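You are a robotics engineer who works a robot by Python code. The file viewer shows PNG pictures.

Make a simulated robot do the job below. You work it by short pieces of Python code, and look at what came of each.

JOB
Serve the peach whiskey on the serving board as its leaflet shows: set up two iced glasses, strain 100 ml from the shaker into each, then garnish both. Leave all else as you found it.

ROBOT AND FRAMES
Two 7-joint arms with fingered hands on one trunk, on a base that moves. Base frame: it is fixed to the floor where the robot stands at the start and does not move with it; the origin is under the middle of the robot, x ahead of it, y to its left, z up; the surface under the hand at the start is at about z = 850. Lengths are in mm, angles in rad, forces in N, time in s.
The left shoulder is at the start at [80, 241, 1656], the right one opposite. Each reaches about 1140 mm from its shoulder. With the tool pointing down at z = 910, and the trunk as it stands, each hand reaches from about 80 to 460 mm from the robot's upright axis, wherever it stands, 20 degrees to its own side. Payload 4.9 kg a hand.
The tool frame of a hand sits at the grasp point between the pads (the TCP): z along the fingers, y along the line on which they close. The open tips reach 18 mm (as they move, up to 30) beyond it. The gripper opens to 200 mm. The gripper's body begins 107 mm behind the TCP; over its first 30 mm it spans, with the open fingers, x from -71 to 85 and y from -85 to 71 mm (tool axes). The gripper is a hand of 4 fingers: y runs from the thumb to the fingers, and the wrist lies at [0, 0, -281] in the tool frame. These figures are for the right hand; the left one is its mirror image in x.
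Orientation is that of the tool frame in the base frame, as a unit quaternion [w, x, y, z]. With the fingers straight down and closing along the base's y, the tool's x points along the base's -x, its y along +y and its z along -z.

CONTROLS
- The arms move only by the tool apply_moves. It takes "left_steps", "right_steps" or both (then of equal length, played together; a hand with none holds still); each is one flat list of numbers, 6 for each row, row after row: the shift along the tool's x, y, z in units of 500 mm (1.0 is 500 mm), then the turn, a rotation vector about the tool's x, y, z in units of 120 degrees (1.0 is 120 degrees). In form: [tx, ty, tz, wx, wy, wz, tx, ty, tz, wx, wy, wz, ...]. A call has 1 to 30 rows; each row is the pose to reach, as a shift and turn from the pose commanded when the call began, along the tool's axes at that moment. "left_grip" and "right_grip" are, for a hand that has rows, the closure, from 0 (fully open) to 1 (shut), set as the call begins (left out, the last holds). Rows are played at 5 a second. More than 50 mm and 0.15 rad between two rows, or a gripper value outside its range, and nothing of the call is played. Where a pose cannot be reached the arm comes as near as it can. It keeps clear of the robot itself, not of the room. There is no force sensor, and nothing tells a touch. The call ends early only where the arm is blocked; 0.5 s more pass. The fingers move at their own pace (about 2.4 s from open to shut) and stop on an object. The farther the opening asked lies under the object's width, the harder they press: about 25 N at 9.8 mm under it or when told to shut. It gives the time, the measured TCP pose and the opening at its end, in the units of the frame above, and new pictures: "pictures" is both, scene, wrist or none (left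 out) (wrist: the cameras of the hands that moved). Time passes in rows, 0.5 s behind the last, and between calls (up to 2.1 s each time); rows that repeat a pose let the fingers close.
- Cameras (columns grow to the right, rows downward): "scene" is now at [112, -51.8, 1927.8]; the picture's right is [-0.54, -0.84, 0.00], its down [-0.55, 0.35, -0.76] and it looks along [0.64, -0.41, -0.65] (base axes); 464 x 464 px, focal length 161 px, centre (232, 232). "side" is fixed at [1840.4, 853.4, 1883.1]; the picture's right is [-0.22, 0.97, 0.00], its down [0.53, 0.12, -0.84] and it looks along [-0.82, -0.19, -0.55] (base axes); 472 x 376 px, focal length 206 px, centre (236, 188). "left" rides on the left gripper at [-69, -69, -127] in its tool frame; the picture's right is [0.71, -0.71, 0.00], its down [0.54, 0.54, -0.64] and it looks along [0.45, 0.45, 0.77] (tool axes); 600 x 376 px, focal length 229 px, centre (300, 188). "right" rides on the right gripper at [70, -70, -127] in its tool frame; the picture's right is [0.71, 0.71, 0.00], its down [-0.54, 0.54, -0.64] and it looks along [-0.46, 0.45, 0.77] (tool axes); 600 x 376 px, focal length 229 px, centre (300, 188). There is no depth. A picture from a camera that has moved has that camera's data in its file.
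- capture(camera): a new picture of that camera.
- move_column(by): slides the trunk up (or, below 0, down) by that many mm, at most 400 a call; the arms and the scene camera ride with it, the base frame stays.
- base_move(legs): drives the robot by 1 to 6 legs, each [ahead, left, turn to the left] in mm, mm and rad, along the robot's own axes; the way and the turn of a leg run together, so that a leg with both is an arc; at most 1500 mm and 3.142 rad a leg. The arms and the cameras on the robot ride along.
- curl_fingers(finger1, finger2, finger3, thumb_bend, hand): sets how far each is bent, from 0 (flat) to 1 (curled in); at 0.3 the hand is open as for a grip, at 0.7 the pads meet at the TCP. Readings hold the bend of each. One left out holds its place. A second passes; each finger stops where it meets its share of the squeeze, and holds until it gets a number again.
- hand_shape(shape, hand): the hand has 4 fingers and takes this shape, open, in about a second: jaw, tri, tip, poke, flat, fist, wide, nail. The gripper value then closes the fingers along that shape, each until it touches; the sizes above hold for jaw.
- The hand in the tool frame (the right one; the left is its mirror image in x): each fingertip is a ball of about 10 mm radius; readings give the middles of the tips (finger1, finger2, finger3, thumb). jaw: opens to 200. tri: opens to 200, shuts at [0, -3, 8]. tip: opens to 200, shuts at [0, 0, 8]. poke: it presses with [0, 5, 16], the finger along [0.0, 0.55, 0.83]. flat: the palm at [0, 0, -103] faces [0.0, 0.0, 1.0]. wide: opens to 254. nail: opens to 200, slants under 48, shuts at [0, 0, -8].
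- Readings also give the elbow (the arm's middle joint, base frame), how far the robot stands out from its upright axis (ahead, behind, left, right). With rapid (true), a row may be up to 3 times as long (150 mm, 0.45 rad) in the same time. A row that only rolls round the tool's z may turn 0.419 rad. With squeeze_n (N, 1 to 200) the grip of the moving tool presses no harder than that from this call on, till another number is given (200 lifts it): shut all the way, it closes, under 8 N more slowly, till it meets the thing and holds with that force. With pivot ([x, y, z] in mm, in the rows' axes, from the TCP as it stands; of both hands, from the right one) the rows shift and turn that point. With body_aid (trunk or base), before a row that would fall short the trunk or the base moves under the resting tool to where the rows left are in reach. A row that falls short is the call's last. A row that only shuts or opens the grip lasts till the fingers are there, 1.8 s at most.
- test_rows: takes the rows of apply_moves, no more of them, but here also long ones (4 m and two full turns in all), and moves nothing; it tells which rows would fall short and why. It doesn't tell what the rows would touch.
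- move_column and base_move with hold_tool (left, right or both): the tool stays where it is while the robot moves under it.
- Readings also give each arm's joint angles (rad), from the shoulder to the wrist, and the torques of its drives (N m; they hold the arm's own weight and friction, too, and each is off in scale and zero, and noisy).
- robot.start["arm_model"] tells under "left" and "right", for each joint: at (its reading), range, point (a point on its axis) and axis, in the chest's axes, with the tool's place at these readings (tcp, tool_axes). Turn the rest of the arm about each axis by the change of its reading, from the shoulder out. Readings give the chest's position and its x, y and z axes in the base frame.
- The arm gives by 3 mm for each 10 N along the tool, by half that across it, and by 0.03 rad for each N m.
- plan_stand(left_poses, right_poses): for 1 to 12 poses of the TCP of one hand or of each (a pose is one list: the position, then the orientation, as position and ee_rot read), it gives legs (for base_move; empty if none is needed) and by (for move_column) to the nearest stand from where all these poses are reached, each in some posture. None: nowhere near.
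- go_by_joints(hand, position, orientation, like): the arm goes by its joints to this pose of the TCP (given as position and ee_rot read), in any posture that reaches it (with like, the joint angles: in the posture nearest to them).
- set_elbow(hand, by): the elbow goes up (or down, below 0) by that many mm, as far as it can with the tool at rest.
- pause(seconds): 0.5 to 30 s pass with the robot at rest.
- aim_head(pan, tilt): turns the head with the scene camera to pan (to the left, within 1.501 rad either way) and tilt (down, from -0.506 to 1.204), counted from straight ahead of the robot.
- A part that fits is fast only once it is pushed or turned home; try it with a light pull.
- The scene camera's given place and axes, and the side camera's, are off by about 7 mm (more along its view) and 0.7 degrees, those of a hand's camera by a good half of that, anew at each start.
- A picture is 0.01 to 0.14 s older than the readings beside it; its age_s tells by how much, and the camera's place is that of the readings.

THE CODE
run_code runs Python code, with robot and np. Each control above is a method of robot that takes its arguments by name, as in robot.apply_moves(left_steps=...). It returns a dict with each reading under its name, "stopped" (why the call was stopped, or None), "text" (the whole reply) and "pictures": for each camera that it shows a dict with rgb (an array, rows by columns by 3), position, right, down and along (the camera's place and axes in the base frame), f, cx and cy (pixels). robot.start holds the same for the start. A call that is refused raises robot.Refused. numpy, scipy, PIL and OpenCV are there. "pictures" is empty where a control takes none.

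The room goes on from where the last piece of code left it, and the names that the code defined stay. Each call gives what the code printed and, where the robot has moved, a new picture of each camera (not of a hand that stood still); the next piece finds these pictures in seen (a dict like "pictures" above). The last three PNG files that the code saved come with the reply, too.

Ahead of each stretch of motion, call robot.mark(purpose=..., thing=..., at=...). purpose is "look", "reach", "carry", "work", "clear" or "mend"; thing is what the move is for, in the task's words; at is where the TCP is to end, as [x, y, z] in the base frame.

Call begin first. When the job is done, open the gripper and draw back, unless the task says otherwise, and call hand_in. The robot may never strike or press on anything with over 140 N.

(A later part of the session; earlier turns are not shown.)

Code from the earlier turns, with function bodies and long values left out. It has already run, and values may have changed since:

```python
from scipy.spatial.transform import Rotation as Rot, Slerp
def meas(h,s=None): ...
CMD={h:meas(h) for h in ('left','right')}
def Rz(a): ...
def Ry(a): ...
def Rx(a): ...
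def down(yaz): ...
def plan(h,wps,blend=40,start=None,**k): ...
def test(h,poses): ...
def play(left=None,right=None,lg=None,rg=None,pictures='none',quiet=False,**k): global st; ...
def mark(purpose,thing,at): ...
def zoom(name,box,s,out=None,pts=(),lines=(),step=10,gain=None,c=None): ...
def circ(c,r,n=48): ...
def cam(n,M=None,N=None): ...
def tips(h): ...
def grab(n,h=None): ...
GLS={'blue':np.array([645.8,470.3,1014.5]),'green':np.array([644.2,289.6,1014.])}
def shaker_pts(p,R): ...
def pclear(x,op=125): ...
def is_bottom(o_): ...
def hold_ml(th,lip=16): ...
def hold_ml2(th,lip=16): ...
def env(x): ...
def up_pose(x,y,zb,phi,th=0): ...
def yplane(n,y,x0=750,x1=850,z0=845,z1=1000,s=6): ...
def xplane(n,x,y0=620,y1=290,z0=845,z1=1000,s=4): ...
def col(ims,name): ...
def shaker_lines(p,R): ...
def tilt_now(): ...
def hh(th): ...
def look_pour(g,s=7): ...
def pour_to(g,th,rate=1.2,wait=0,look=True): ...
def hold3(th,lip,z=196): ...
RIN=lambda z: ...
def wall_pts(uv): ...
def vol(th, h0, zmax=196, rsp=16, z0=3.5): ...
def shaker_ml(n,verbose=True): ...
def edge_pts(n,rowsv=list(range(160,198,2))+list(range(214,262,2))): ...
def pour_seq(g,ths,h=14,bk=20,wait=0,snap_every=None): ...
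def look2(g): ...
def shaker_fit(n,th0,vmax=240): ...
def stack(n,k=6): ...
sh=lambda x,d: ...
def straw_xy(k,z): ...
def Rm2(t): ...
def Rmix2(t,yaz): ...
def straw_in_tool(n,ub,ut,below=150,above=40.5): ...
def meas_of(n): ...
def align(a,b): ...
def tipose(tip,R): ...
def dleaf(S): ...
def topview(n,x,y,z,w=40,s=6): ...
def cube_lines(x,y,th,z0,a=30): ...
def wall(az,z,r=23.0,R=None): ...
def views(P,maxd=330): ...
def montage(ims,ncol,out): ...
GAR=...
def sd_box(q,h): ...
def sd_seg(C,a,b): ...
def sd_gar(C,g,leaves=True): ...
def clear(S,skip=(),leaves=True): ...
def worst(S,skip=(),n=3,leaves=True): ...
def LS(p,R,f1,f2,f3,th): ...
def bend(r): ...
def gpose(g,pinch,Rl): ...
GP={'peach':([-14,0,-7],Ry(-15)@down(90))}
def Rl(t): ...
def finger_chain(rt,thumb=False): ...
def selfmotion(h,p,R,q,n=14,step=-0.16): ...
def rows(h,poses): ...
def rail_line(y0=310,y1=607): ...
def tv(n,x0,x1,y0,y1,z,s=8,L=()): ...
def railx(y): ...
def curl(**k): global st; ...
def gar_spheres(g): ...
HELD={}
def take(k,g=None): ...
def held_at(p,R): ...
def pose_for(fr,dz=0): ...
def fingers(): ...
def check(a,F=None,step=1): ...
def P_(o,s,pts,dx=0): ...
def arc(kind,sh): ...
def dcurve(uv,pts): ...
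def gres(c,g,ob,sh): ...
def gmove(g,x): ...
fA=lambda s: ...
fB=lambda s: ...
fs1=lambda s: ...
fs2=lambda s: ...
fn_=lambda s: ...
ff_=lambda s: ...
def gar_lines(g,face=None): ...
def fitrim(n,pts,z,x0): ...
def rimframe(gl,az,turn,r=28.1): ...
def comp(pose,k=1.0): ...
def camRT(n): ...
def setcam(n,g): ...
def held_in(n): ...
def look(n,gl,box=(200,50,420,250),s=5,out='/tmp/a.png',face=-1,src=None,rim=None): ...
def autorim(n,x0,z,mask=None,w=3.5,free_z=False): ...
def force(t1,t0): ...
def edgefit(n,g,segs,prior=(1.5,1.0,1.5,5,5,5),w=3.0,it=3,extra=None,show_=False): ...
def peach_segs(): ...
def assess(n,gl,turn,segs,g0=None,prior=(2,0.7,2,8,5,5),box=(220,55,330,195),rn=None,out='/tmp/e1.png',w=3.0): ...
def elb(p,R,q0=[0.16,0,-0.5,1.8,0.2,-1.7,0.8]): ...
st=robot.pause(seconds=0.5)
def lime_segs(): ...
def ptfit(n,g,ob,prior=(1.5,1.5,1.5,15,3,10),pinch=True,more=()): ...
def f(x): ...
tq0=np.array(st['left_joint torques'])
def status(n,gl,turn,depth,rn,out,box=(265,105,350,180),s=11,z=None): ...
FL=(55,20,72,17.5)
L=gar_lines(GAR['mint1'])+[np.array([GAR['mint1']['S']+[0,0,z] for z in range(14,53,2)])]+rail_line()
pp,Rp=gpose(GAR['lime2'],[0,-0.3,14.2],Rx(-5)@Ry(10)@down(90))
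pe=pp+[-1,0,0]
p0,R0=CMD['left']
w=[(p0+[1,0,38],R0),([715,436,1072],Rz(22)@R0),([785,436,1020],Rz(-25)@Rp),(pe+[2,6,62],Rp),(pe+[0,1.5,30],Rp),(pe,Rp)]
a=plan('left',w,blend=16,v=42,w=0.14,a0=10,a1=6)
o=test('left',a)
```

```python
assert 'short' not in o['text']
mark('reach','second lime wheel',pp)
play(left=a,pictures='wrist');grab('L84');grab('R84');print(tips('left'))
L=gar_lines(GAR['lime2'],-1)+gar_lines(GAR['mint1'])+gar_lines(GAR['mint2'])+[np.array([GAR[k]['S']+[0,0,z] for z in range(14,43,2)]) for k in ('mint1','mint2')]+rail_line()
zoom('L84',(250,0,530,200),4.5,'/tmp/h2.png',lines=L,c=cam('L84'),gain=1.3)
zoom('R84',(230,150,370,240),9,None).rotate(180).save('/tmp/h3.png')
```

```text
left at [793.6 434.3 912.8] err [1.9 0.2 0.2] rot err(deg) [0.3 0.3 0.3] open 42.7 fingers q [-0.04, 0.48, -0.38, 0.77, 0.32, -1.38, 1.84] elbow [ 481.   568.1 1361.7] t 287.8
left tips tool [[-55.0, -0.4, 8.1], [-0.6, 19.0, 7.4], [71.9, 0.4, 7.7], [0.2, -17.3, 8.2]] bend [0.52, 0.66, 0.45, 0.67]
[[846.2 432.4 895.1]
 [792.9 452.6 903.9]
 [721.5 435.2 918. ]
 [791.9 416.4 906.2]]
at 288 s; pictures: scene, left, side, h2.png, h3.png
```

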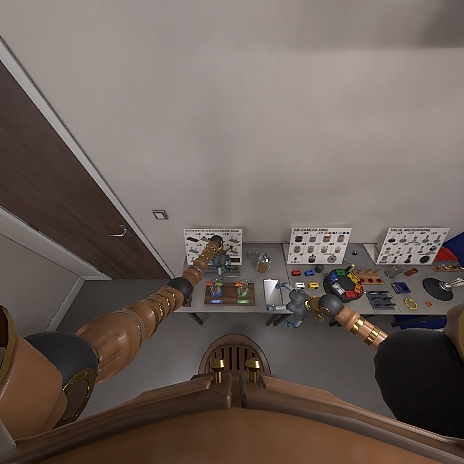

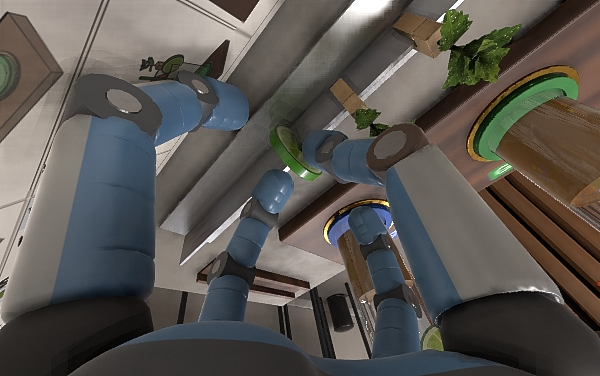

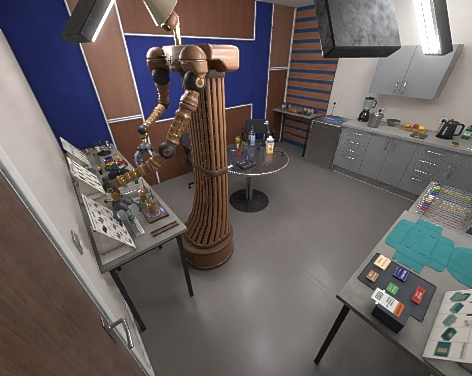

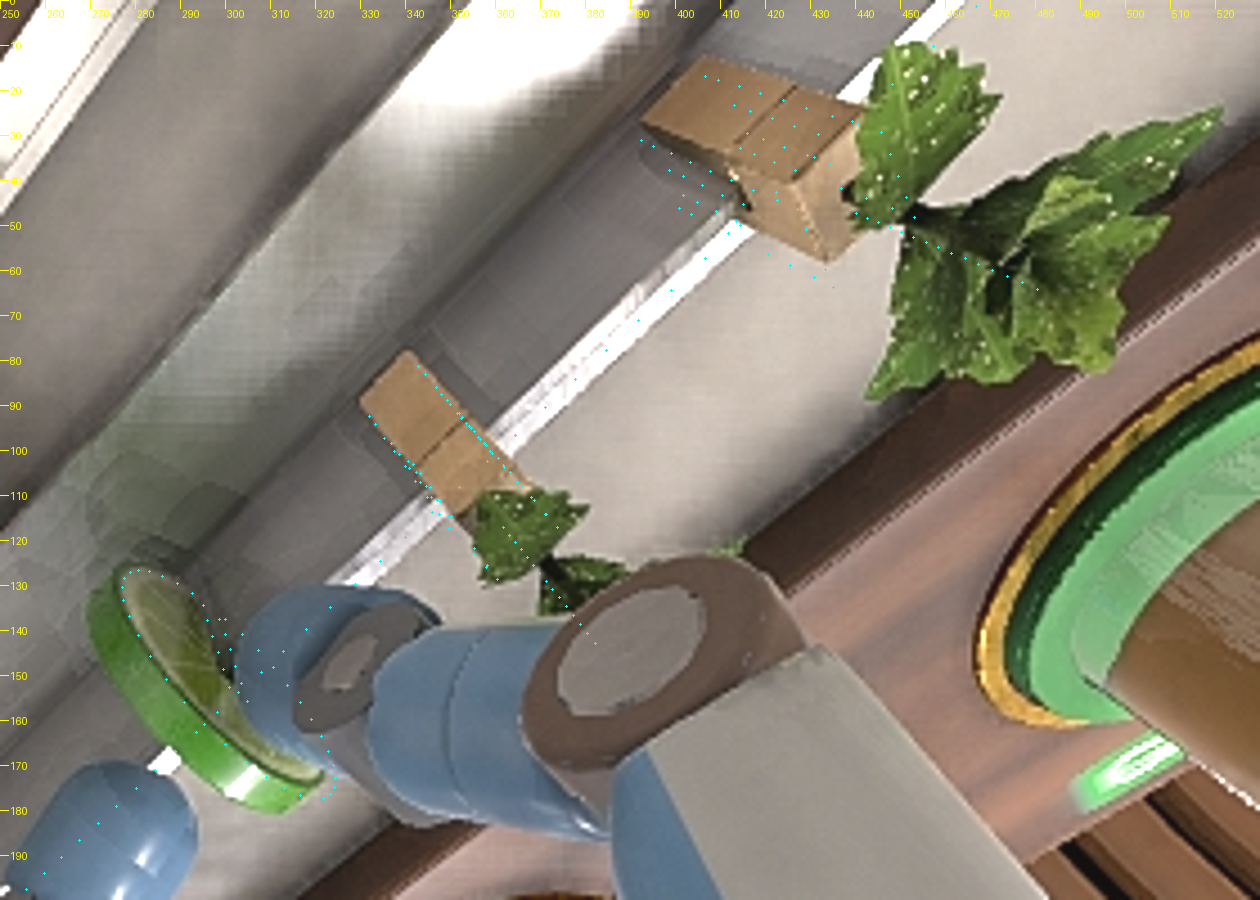

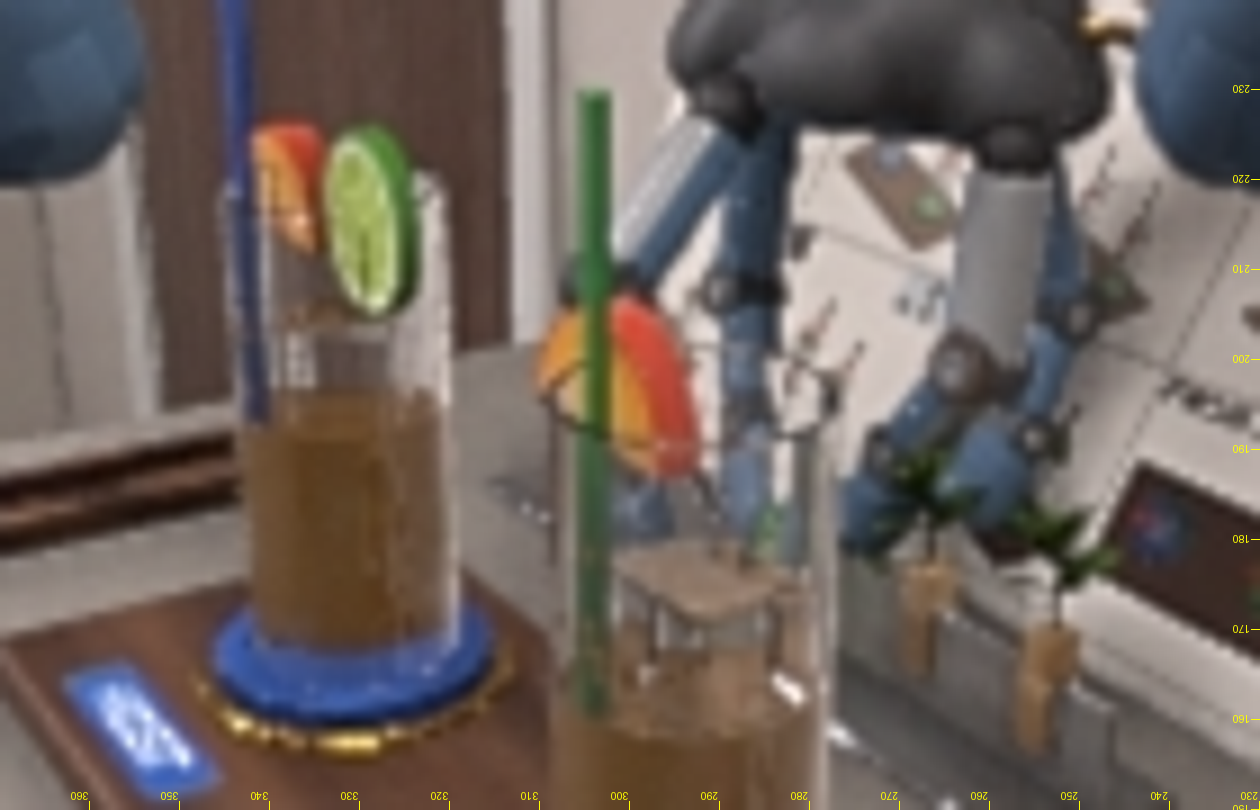

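```python
curl(f2=5,th=11.2)
st=robot.pause(seconds=0.5);st.setdefault('pictures',{});print(st['left_fingertips']);grab('L85')
montage([zoom(n,(255,110,335,195),11,None,lines=gar_lines(GAR['lime2'])+rail_line(),c=cam(n),gain=1.8,step=5) for n in ('L84','L85')],2,'/tmp/h4.png')
```

```text
curl None [[-55.0, -0.4, 8.1], [0.6, 10.9, 8.0], [71.9, 0.4, 7.7], [-0.5, -12.3, 8.0]] [0.52, 0.7, 0.45, 0.69] open 41.7 t 289.1
[[-55.0, -0.4, 8.1], [-0.7, 8.7, 7.2], [71.9, 0.4, 7.7], [0.5, -12.9, 8.8]]
at 290 s; pictures: scene, side, h4.png
```

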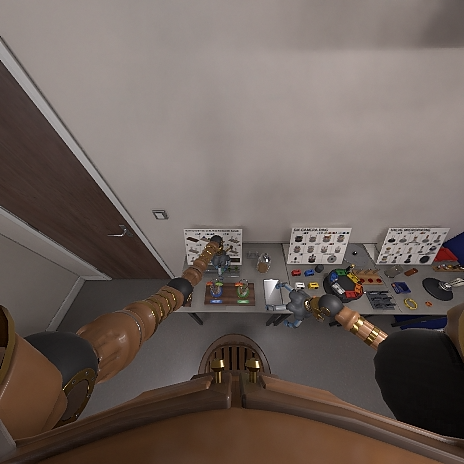

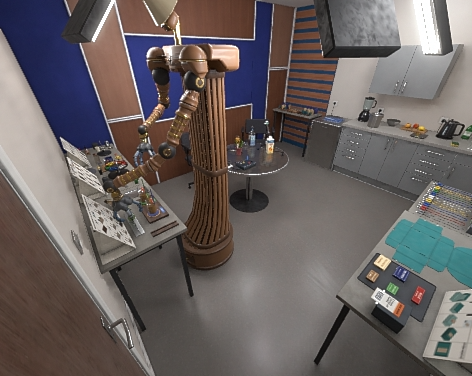

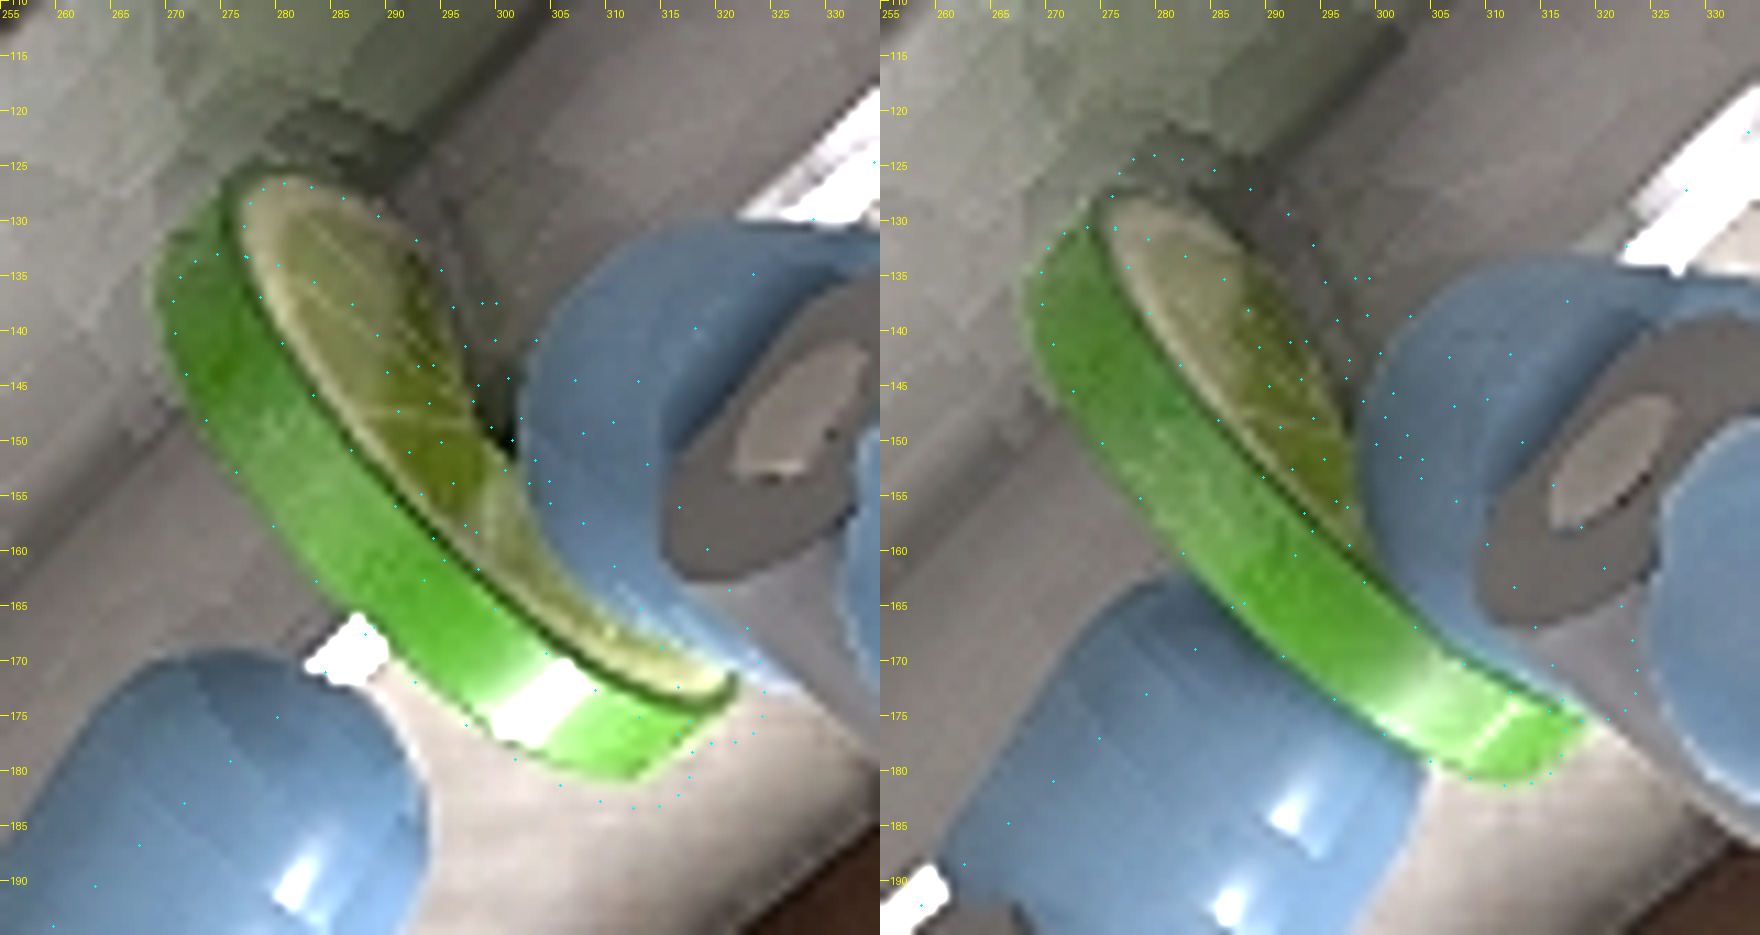

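```python
o=(255,110)
ob84=dict(near=P_(o,11,[(330,178),(275,161),(235,170),(220,215),(240,290),(295,390),(370,485),(470,582),(580,665),(660,706),(715,712)]),far=P_(o,11,[(153,290),(170,370),(230,475),(300,570),(410,685),(520,755),(610,780)]))
ob85=dict(near=P_(o,11,[(1200,222),(1140,188),(1103,188),(1090,215),(1110,285),(1165,375),(1250,475),(1350,575),(1450,655),(1540,703)],880),far=P_(o,11,[(1022,290),(1042,360),(1100,460),(1170,555),(1290,668),(1400,750),(1490,780)],880))
g84=ptfit('L84',GAR['lime2'],ob84,prior=(2,2,1.0,1,0.5,2),pinch=False)
# same hand pose in both pictures: carry the fit over in the camera frame
HELD.update(kind='lime');setcam('L84',g84);g0=held_in('L85')
g=ptfit('L85',g0,ob85,prior=(0.7,2,0.8,15,1,6));print(np.degrees(Rot.from_matrix(g['R']).as_rotvec()),(tips('left')[[1,3]]-g['S'])@g['R'])
zoom('L85',(255,110,335,195),9,'/tmp/h4.png',lines=gar_lines(g),c=cam('L85'),gain=1.8,step=5)
take('lime2',g);setcam('L85',g)
GLS['green']=(643.6,289.7,1016.2);gx,gy,gz=GLS['green']
p0,R0=CMD['left'];fr=rimframe('green',-90,-90);fr['R']=Ry(-3)@fr['R'];ph,Rh=pose_for(fr,31.5)
w=[(p0+[0,3,55],R0),([792,390,1035],Rz(-25)@R0),([745,280,1080],Rz(22)@Rh),(ph+[35,-2,14],Rh),(ph+[2,0,7],Rh),(ph,Rh)]
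a=plan('left',w,blend=20,v=42,w=0.14,a0=9);o=test('left',a);check(a);check([pose_for(fr)]);print(Rh[:,2])
```

```text
fit [ 1.7 -0.4 -1.  -0.4 -0.   1.6] cost 5.0 pinch at [-0.6  1.1 15.4]
fit [-0.2  1.2  0.   4.3  0.  -1.2] cost 7.4 pinch at [ 1.  -2.9 15.6]
left tips tool [[-55.0, -0.4, 8.1], [-0.7, 8.7, 7.2], [71.9, 0.4, 7.7], [0.5, -12.9, 8.8]] bend [0.52, 0.7, 0.45, 0.69]
[ 4.  -0.1 -0. ] [[  1.7   7.9  14.6]
 [  0.2 -13.7  16.5]]
every row is in reach
left fingertips at the last pose, as now bent (base frame): [[635.0, -228.0, 1053.0], [676.0, -191.0, 1062.0], [713.0, -130.0, 1075.0], [659.0, -177.0, 1063.0]]
[792. 435. 922.] mint1 0.4 rail 11.8 | rail 0.5
[792. 436. 939.] mint1 9.7 leaflet 27.6 | rail 2.6
[792. 435. 965.] mint1 23.8 blue 33.7 | rail 27.4
[792. 423. 988.] mint1 35.9 blue 36.3 | mint1 25.1
[ 792.  408. 1009.] blue 44.2 mint1 50.5 | mint1 29.1
[ 792.  393. 1030.] blue 56.1 limeB 63.9 | mint1 40.5
[ 785.  374. 1042.] blue 64.2 limeB 67.3 | mint1 51.7
[ 776.  354. 1050.] limeB 70.4 blue 73.1 | mint2 61.9
[ 768.  333. 1058.] limeB 77.1 blue 84.4 | mint2 68.4
[ 759.  313. 1067.] green 76.5 peachG 84.3 | green 80.8
[ 750.  293. 1075.] green 72.3 shaker 76.8 | green 71.3
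[ 736.  277. 1081.] green 66.4 shaker 77.2 | green 59.8
[ 712.  269. 1082.] green 55.8 straw_green 60.9 | green 40.9
[ 690.  261. 1084.] straw_green 46.1 green 52.1 | green 27.9
[ 665.  258. 1082.] straw_green 29.3 green 47.7 | green 18.2
[ 647.  259. 1077.] straw_green 20.3 green 41.5 | green 14.4
[ 643.  259. 1071.] straw_green 18.7 green 35.4 | green 8.6
[ 643.  259. 1039.] green 3.9 peachG 10.0 | green 2.3
[-0.1  0.2 -1. ]
at 290 s; pictures: scene, side, h4.png
```

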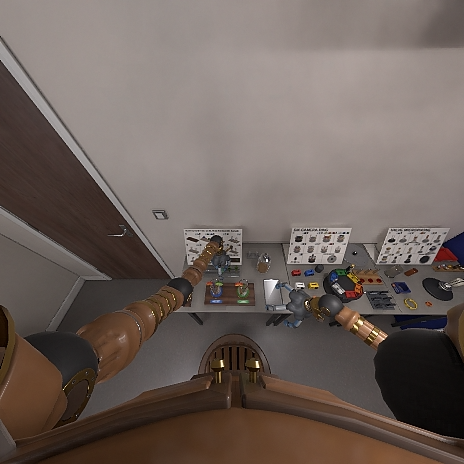

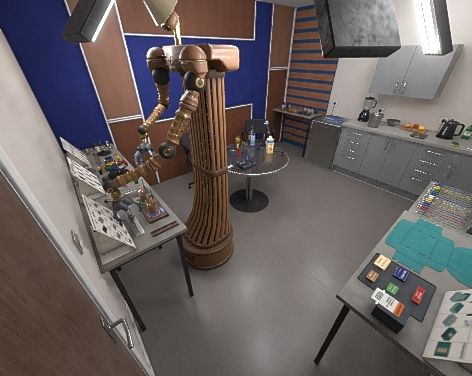

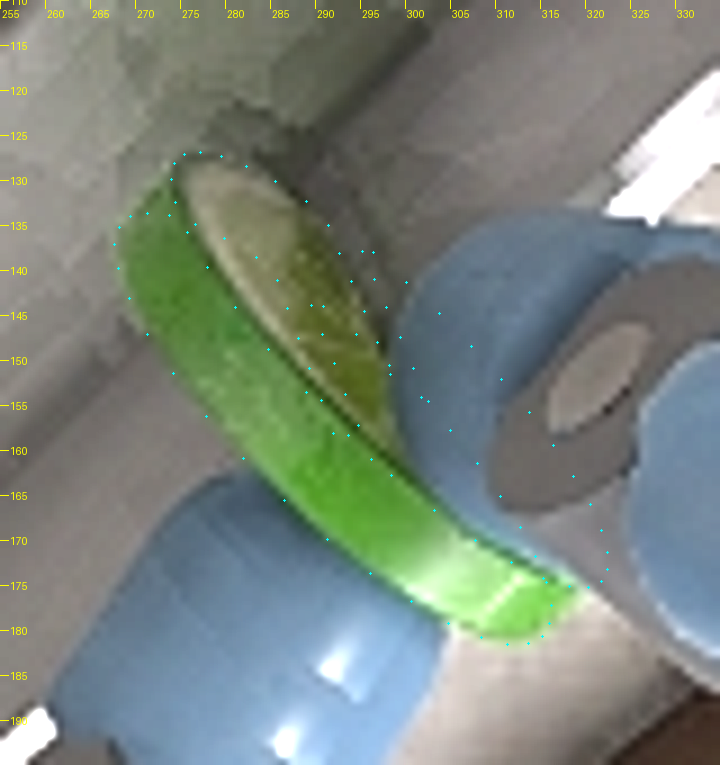

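```python
assert 'short' not in o['text'] if isinstance(o,dict) else True
mark('carry','second lime wheel',pose_for(fr)[0])
play(left=a,pictures='wrist');grab('L86');grab('R86');print(st['left_fingertips'])
gg,rim=status('L86','green',-90,27,'R86','/tmp/i1.png',box=(260,105,350,190),s=10.5)
```

```text
left at [ 645.8  258.9 1069.8] err [ 3.1 -0.4 -1. ] rot err(deg) [ 0.2 -0.1  0. ] open 41.7 fingers q [-0.09, 0.37, -0.87, 1.46, 0.26, -1.9, 0.94] elbow [ 424.3  544.2 1337.2] t 293.4
[[-55.0, -0.4, 8.1], [1.0, 9.7, 6.9], [71.9, 0.4, 7.7], [0.5, -12.9, 8.8]]
(array([ 643.4,  289. , 1016.2,   28.2]), 17, np.float64(0.507498742178968)) 
 S-rim [  1.8 -27.3  31.1] mouth-rim [  3.1 -27.2   4.1]
at 293 s; pictures: scene, left, side, i1.png
```

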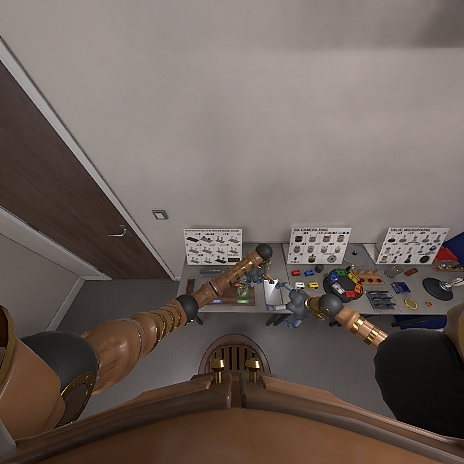

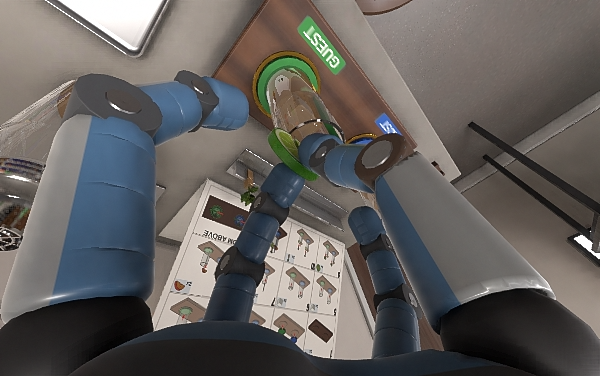

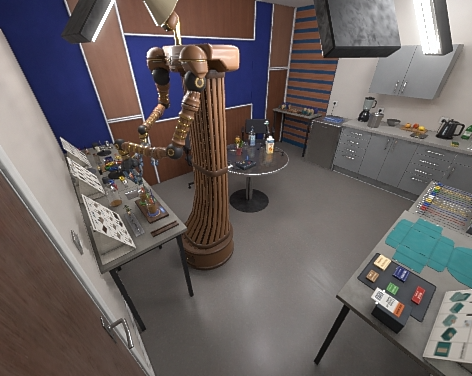

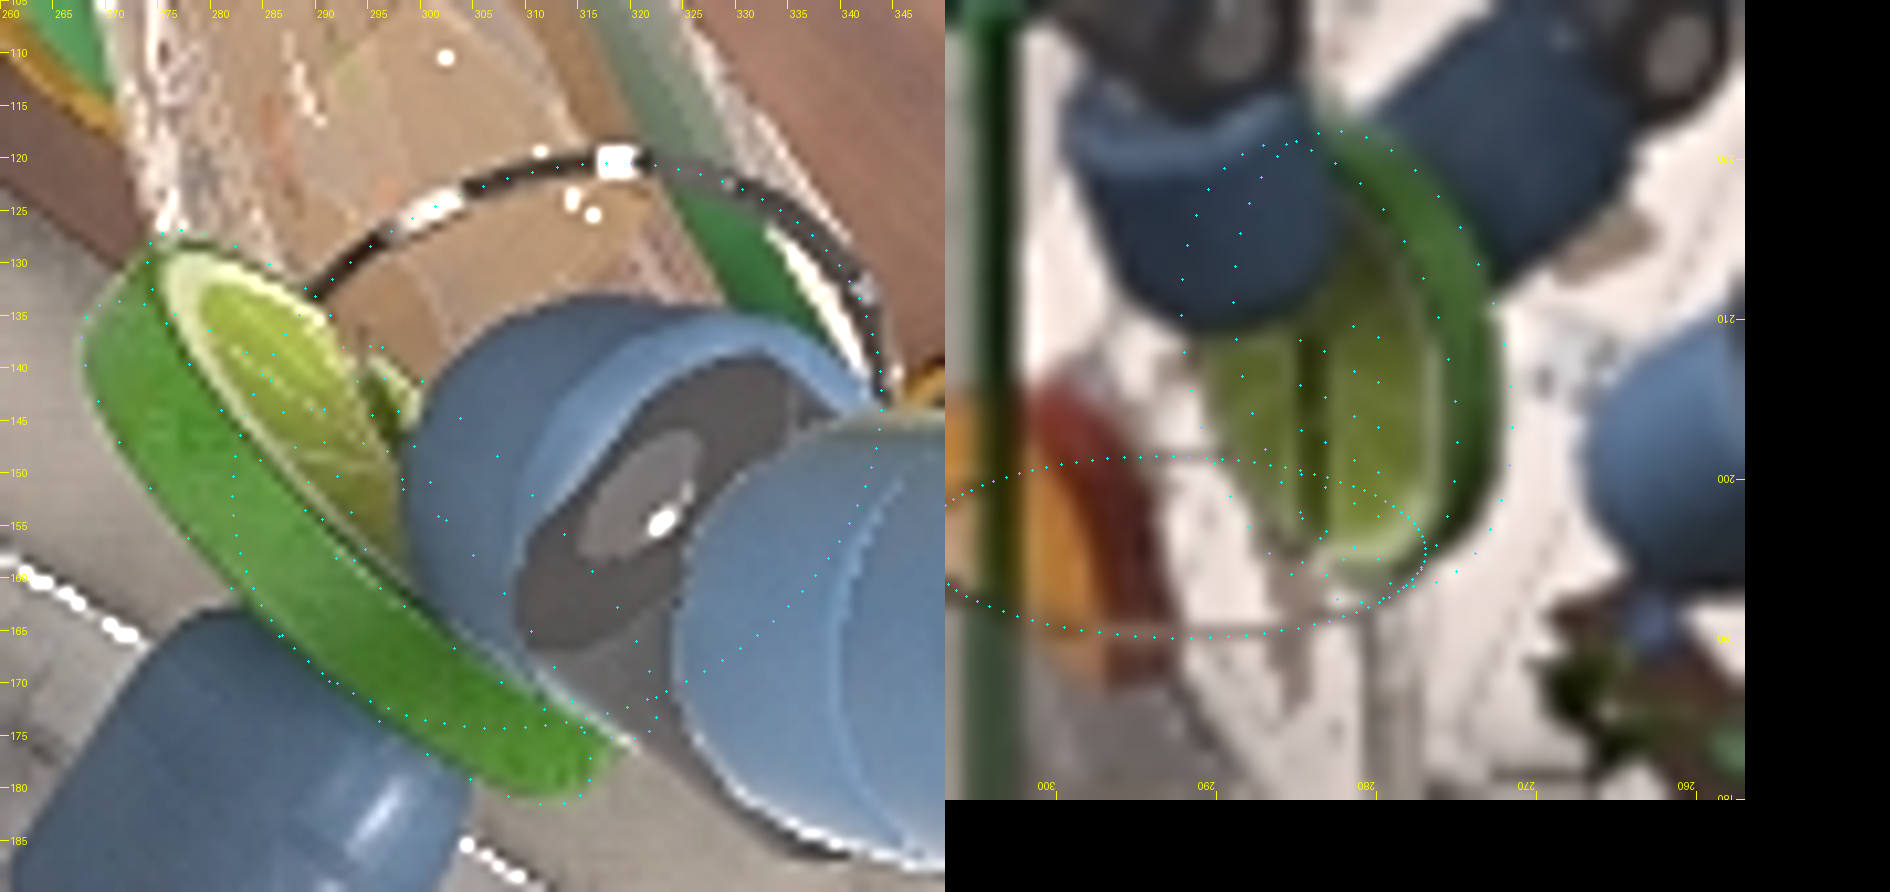

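```python
p0,R0=CMD['left'];d=np.array([-2.0,0,0]);tq0=np.array(st['left_joint torques'])
a=[(p0+d*k+[0,0,-z],R0) for k,z in ((0.8,1.5),(1,4),(1,6.5),(1,10),(1,15),(1,20.5),(1,25.5),(1,29.5),(1,32),(1,33.3))]
mark('work','second lime wheel',a[-1][0])
play(left=a,pictures='wrist');grab('L87');grab('R87');print(st['left_fingertips'],force(st['left_joint torques'],tq0))
gg=held_in('L87');print(gg['S']-np.array(GLS['green']))
Lg=gar_lines(dict(kind='lime',**rimframe('green',-90,-90)))+[circ(GLS['green'],28.3)]
montage([zoom('L87',(260,105,350,190),9,None,lines=gar_lines(gg),c=cam('L87'),gain=1.4),zoom('R87',(262,168,312,218),16,None,lines=Lg,c=cam('R87')).rotate(180)],2,'/tmp/i2.png')
```

```text
left at [ 643.7  259.3 1036.4] err [ 2.9 -0.  -1.1] rot err(deg) [ 0.1 -0.   0. ] open 41.7 fingers q [-0.09, 0.37, -0.9, 1.38, 0.26, -1.82, 0.95] elbow [ 417.   543.6 1333.2] t 295.8
[[-55.0, -0.4, 8.1], [1.0, 9.7, 6.9], [71.9, 0.4, 7.7], [0.5, -12.9, 8.8]] [-0.7 -0.1  1.6]
[ -1.7 -28.8  -1.6]
at 296 s; pictures: scene, left, side, i2.png
```

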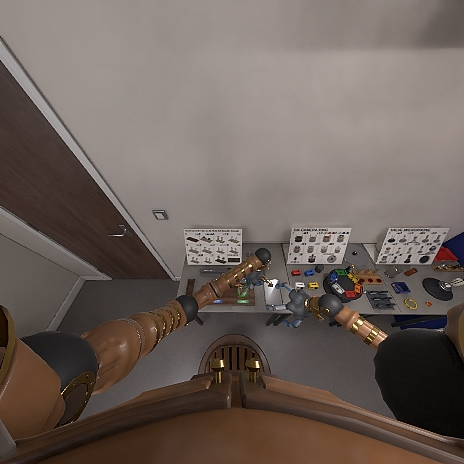

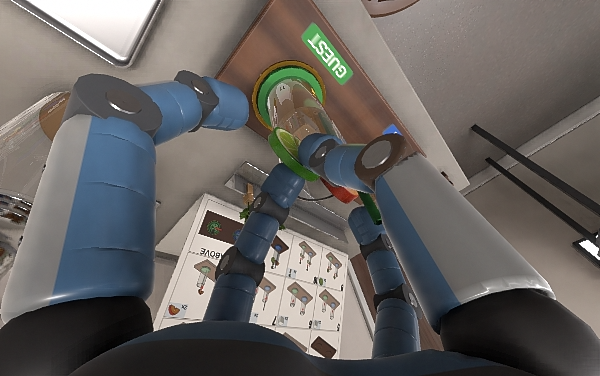

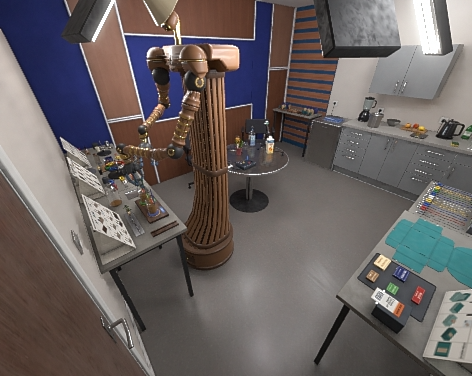

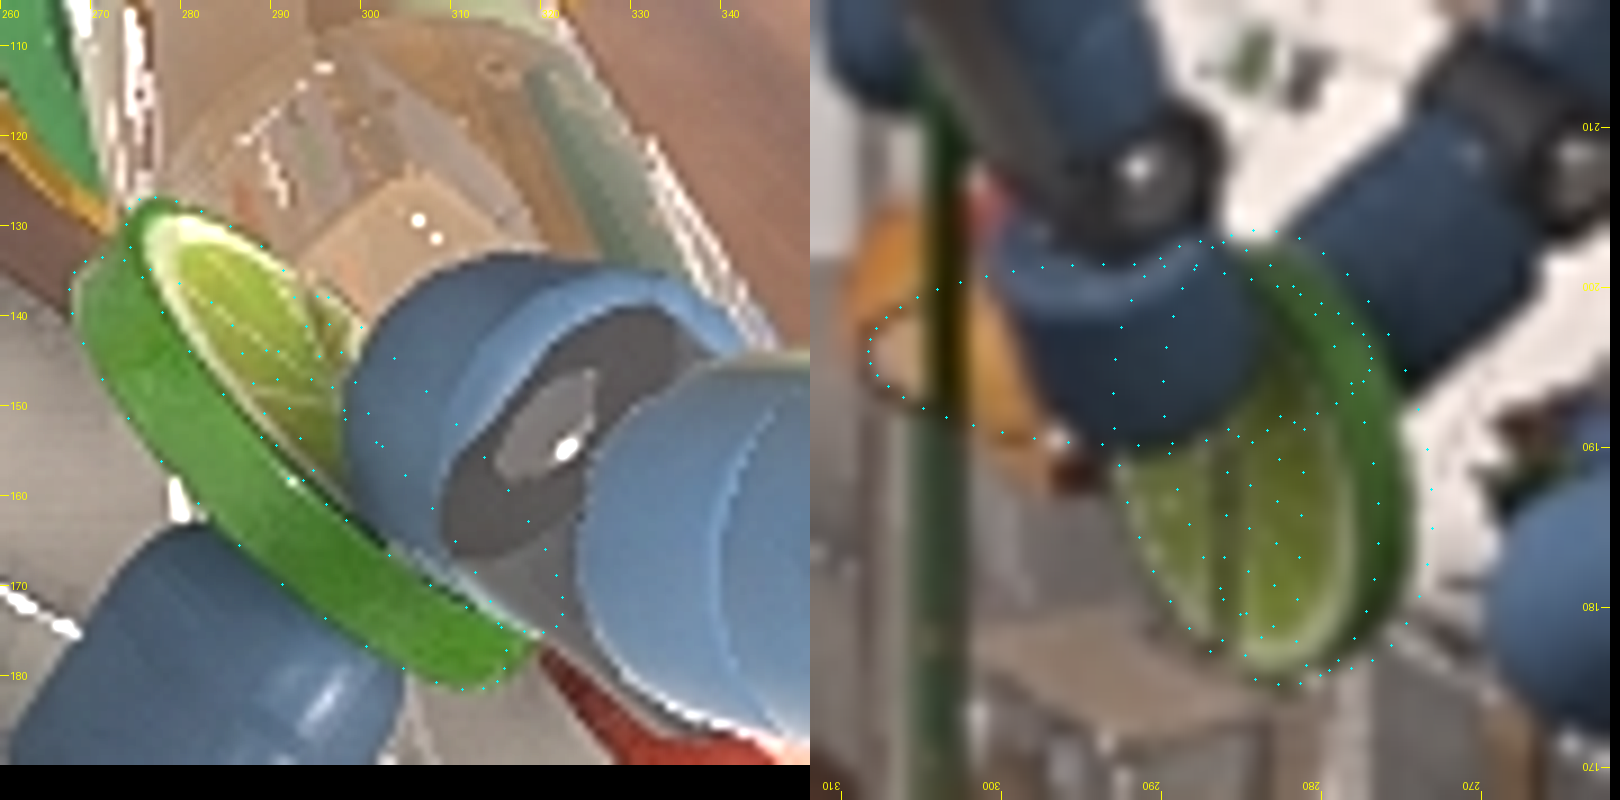

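```python
def sd_gar(C,g,leaves=True):
    q=(C-g['S'])@g['R'];k=g['kind']
    def ext(d2,h): dn=np.abs(q[:,1])-h;return np.hypot(np.maximum(d2,0),np.maximum(dn,0))+np.minimum(np.maximum(d2,dn),0)
    if k=='peach': return ext(np.maximum(np.hypot(q[:,0],q[:,2]+15)-25,-17.3-q[:,2]),5.5)
    if k=='lime': return ext(np.hypot(q[:,0],q[:,2]+3.3)-24,3.4)
    d=np.minimum(sd_box(q-[0,0,-4.5],np.array([6,5,18.5])),sd_seg(q,[0,0,14],[0,0,43])-1.5)
    if leaves:
        for a,b_ in (([0,0,26],[18,0,33]),([0,0,26],[-18,0,33]),([0,0,35],[0,13,41]),([0,0,35],[0,-13,41]),([0,0,43],[9,0,49]),([0,0,43],[-9,0,49])): d=np.minimum(d,sd_seg(q,a,b_)-3)
    return d
GAR['limeG']=dict(kind='lime',**rimframe('green',-90,-90))
FM=(55,20,90,18.5)
print('release',worst(LS(*meas('left'),*FM),n=4))
for rx,ry in ((-2,0),(-2,8),(-2,12),(-2,15)):
    Rl_=Rx(rx)@Ry(ry)@down(90)
    p,R=gpose(GAR['mint1'],[0,0,10.6],Rl_);S=LS(p,R,*FM);print(rx,ry,worst(S,n=3),'|',worst(S,n=4,leaves=False),'|',elb(p,R,[0,0.5,-0.4,0.8,0.3,-1.4,1.8]))
    for gl in GLS:
        p,R=gpose(rimframe(gl,0,0),[0,0,10.6],Rl_);print('    ',gl,worst(LS(p,R,*FM),n=4),'|',elb(p+[0,0,55],R,[0.2,0.1,-0.5,1.6,0.1,-1.8,1.9]))
```

```text
release green 1.1 limeG 5.2 straw_green 17.4 peachG 18.1
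-2 0 mint2 -13.8 rail -0.6 mint1 3.0 | mint2 -3.2 rail -0.6 mint1 3.0 leaflet 19.8 | q6 -1.27 q4 0.93 e 0.0 E[ 441.  555. 1344.]
     blue blue 0.5 peachB 12.1 limeB 14.2 straw_blue 23.5 | q6 -1.85 q4 1.85 e 0.0 E[ 278.  581. 1295.]
     green green 0.5 peachG 12.7 limeG 14.2 straw_green 22.3 | q6 -1.79 q4 1.66 e 0.0 E[ 354.  560. 1310.]
-2 8 mint2 -9.8 rail -0.6 mint1 3.0 | mint2 -2.2 rail -0.6 mint1 3.0 leaflet 12.7 | q6 -1.31 q4 0.70 e 0.0 E[ 490.  537. 1375.]
     blue blue 0.5 peachB 12.1 limeB 14.2 straw_blue 18.8 | q6 -1.96 q4 1.75 e 0.0 E[ 319.  589. 1301.]
     green green 0.5 peachG 12.7 limeG 14.2 straw_green 17.6 | q6 -1.87 q4 1.56 e 0.0 E[ 387.  553. 1320.]
-2 12 mint2 -8.8 rail -0.6 mint1 3.0 | mint2 -1.0 rail -0.6 mint1 3.0 leaflet 9.6 | q6 -1.30 q4 0.51 e 0.1 E[ 522.  519. 1402.]
     blue blue 0.5 peachB 12.1 limeB 14.2 straw_blue 16.3 | q6 -2.01 q4 1.69 e 0.0 E[ 339.  593. 1305.]
     green green 0.5 peachG 12.7 limeG 14.2 straw_green 15.1 | q6 -1.90 q4 1.50 e 0.0 E[ 402.  549. 1327.]
-2 15 mint2 -8.8 rail -0.6 mint1 3.0 | rail -0.6 mint2 0.1 mint1 3.0 leaflet 7.2 | q6 -1.21 q4 0.22 e 1.7 E[ 560.  491. 1446.]
     blue blue 0.5 peachB 12.1 limeB 14.2 straw_blue 15.0 | q6 -2.01 q4 1.64 e 0.2 E[ 365.  633. 1314.]
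     green green 0.5 peachG 12.7 straw_green 13.7 limeG 14.2 | q6 -1.92 q4 1.45 e 0.0 E[ 414.  546. 1332.]
at 296 s; pictures: none, as the robot has not moved
```

```python
FM=(55,20,90,17.8);HELD.clear()
mark('clear','second lime wheel',CMD['left'][0]+[0,0,38])
curl(f2=20,th=17.8,f3=90);grab('L88');grab('R88')
GP['mint']=([0,0,10.8],Rx(-3)@Ry(6)@down(90))
pp,Rp=gpose(GAR['mint1'],*GP['mint']);pe=pp+[-1.7,0,0]
p0,R0=CMD['left']
w=[(p0+[0,0,38],R0),([712,275,1075],Rz(25)@R0),([768,345,1030],Rz(-25)@Rp),(pe+[-17,0,72],Rp),(pe+[-17,0,38],Rp),(pe+[-17,0,14],Rp)]
a=plan('left',w,blend=16,v=42,w=0.14,a0=10,a1=8);o=test('left',a);check(a,FM)
check([(pe+[x,0,z],Rp) for x,z in ((-14,7),(-8,2),(0,0))],FM)
Lg=gar_lines(GAR['limeG'])+[circ(GLS['green'],28.3)]
montage([zoom('L88',(260,105,350,190),9,None,gain=1.4),zoom('R88',(262,168,312,218),16,None,lines=Lg,c=cam('R88')).rotate(180)],2,'/tmp/i3.png')
```

```text
curl None [[-55.0, -0.4, 8.1], [-0.3, 18.9, 7.7], [89.3, 0.0, 8.1], [0.3, -20.7, 7.4]] [0.52, 0.67, 0.38, 0.66] open 43.6 t 297.0
every row is in reach
left fingertips at the last pose, as now bent (base frame): [[890.0, -200.0, 909.0], [859.0, -151.0, 914.0], [778.0, -111.0, 925.0], [835.0, -182.0, 916.0]]
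[ 641.  259. 1047.] limeG 2.4 green 10.6 | 
[ 641.  259. 1065.] limeG 12.2 straw_green 17.3 | 
[ 654.  262. 1075.] straw_green 19.8 limeG 22.2 | 
[ 674.  267. 1075.] limeG 23.0 straw_green 29.5 | 
[ 696.  271. 1075.] limeG 34.3 green 43.6 | 
[ 715.  279. 1073.] green 46.7 limeG 48.5 | 
[ 725.  292. 1064.] green 45.0 peachG 55.1 | 
[ 736.  305. 1056.] green 48.1 peachG 52.1 | 
[ 747.  318. 1047.] limeB 49.7 peachG 50.1 | 
[ 757.  331. 1039.] limeB 44.9 peachG 49.4 | 
[ 767.  345. 1030.] limeB 42.5 peachG 49.6 | 
[ 770.  357. 1015.] limeB 38.7 peachG 45.5 | 
[ 771.  369. 1001.] limeB 36.6 mint1 39.4 | 
[772. 379. 988.] mint1 29.2 limeB 36.0 | 
[773. 384. 964.] mint1 13.2 mint2 23.3 | 
[773. 384. 943.] mint1 5.4 mint2 12.6 | 
[773. 384. 930.] mint1 4.4 mint2 6.3 | 
[773. 384. 923.] mint2 2.9 mint1 5.7 | 
[776. 384. 916.] mint2 -2.5 mint1 6.3 | 
[782. 384. 911.] mint2 -6.7 mint1 2.9 | 
[790. 384. 909.] mint2 -12.0 rail -0.7 |
at 297 s; pictures: scene, side, i3.png
```

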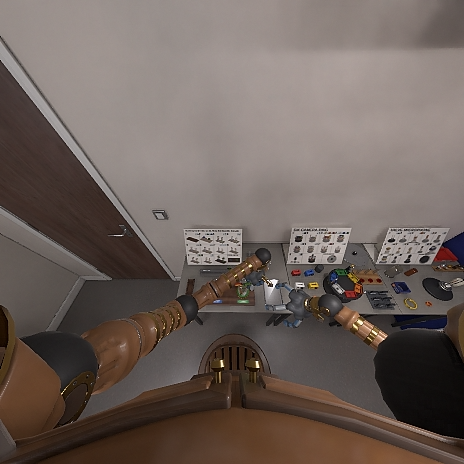

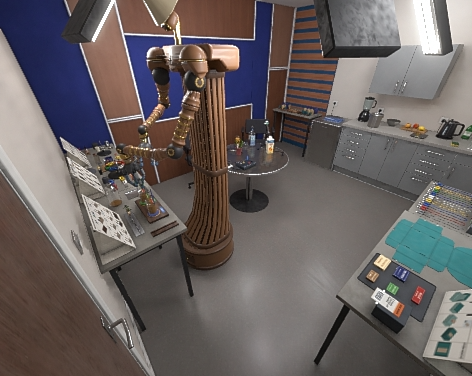

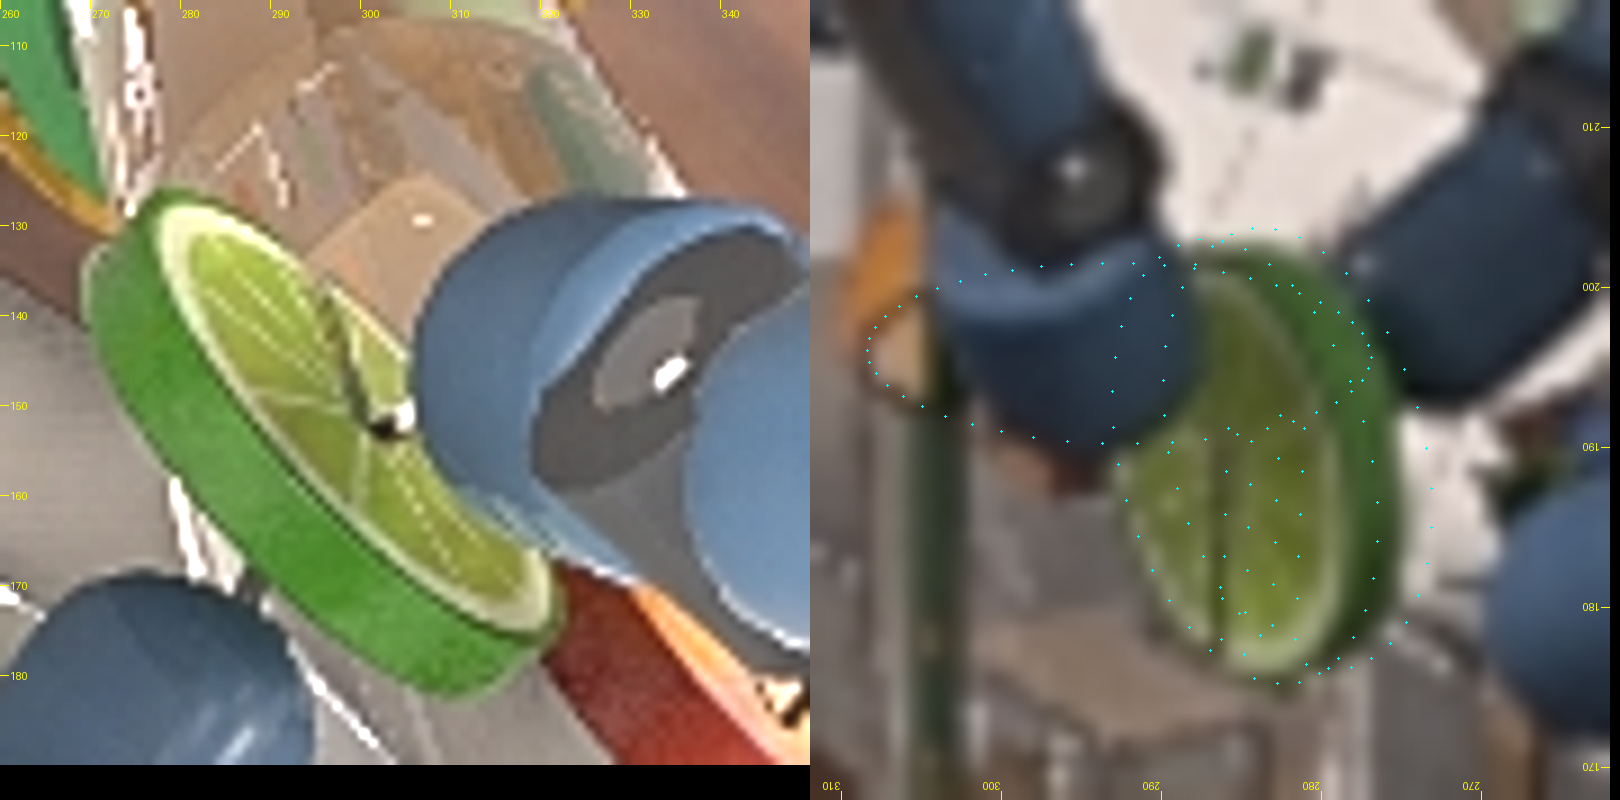

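```python
assert 'short' not in o['text']
mark('reach','mint sprig',pp)
play(left=a,pictures='wrist');grab('L89');grab('R89');print(tips('left'))
def mint_lines(g): return gar_lines(g)+[g['S']+np.array([[0,0,z] for z in range(14,43,3)])@g['R'].T]
L=mint_lines(GAR['mint1'])+mint_lines(GAR['mint2'])+rail_line()
zoom('L89',(240,40,420,200),6,'/tmp/j1.png',lines=L,c=cam('L89'),gain=1.3)
```

```text
left at [774.7 385.4 923.2] err [ 1.6  1.2 -0.1] rot err(deg) [0.4 0.3 0.2] open 43.6 fingers q [-0.08, 0.4, -0.45, 0.95, 0.27, -1.4, 1.99] elbow [ 446.1  561.4 1345.3] t 300.9
left tips tool [[-55.0, -0.4, 8.1], [0.0, 20.0, 8.3], [89.3, 0.0, 8.1], [0.3, -20.7, 7.4]] bend [0.52, 0.66, 0.38, 0.66]
[[828.5 384.1 909.2]
 [773.8 405.  914. ]
 [685.  385.8 924.9]
 [773.5 364.3 916.8]]
at 301 s; pictures: scene, left, side, j1.png
```

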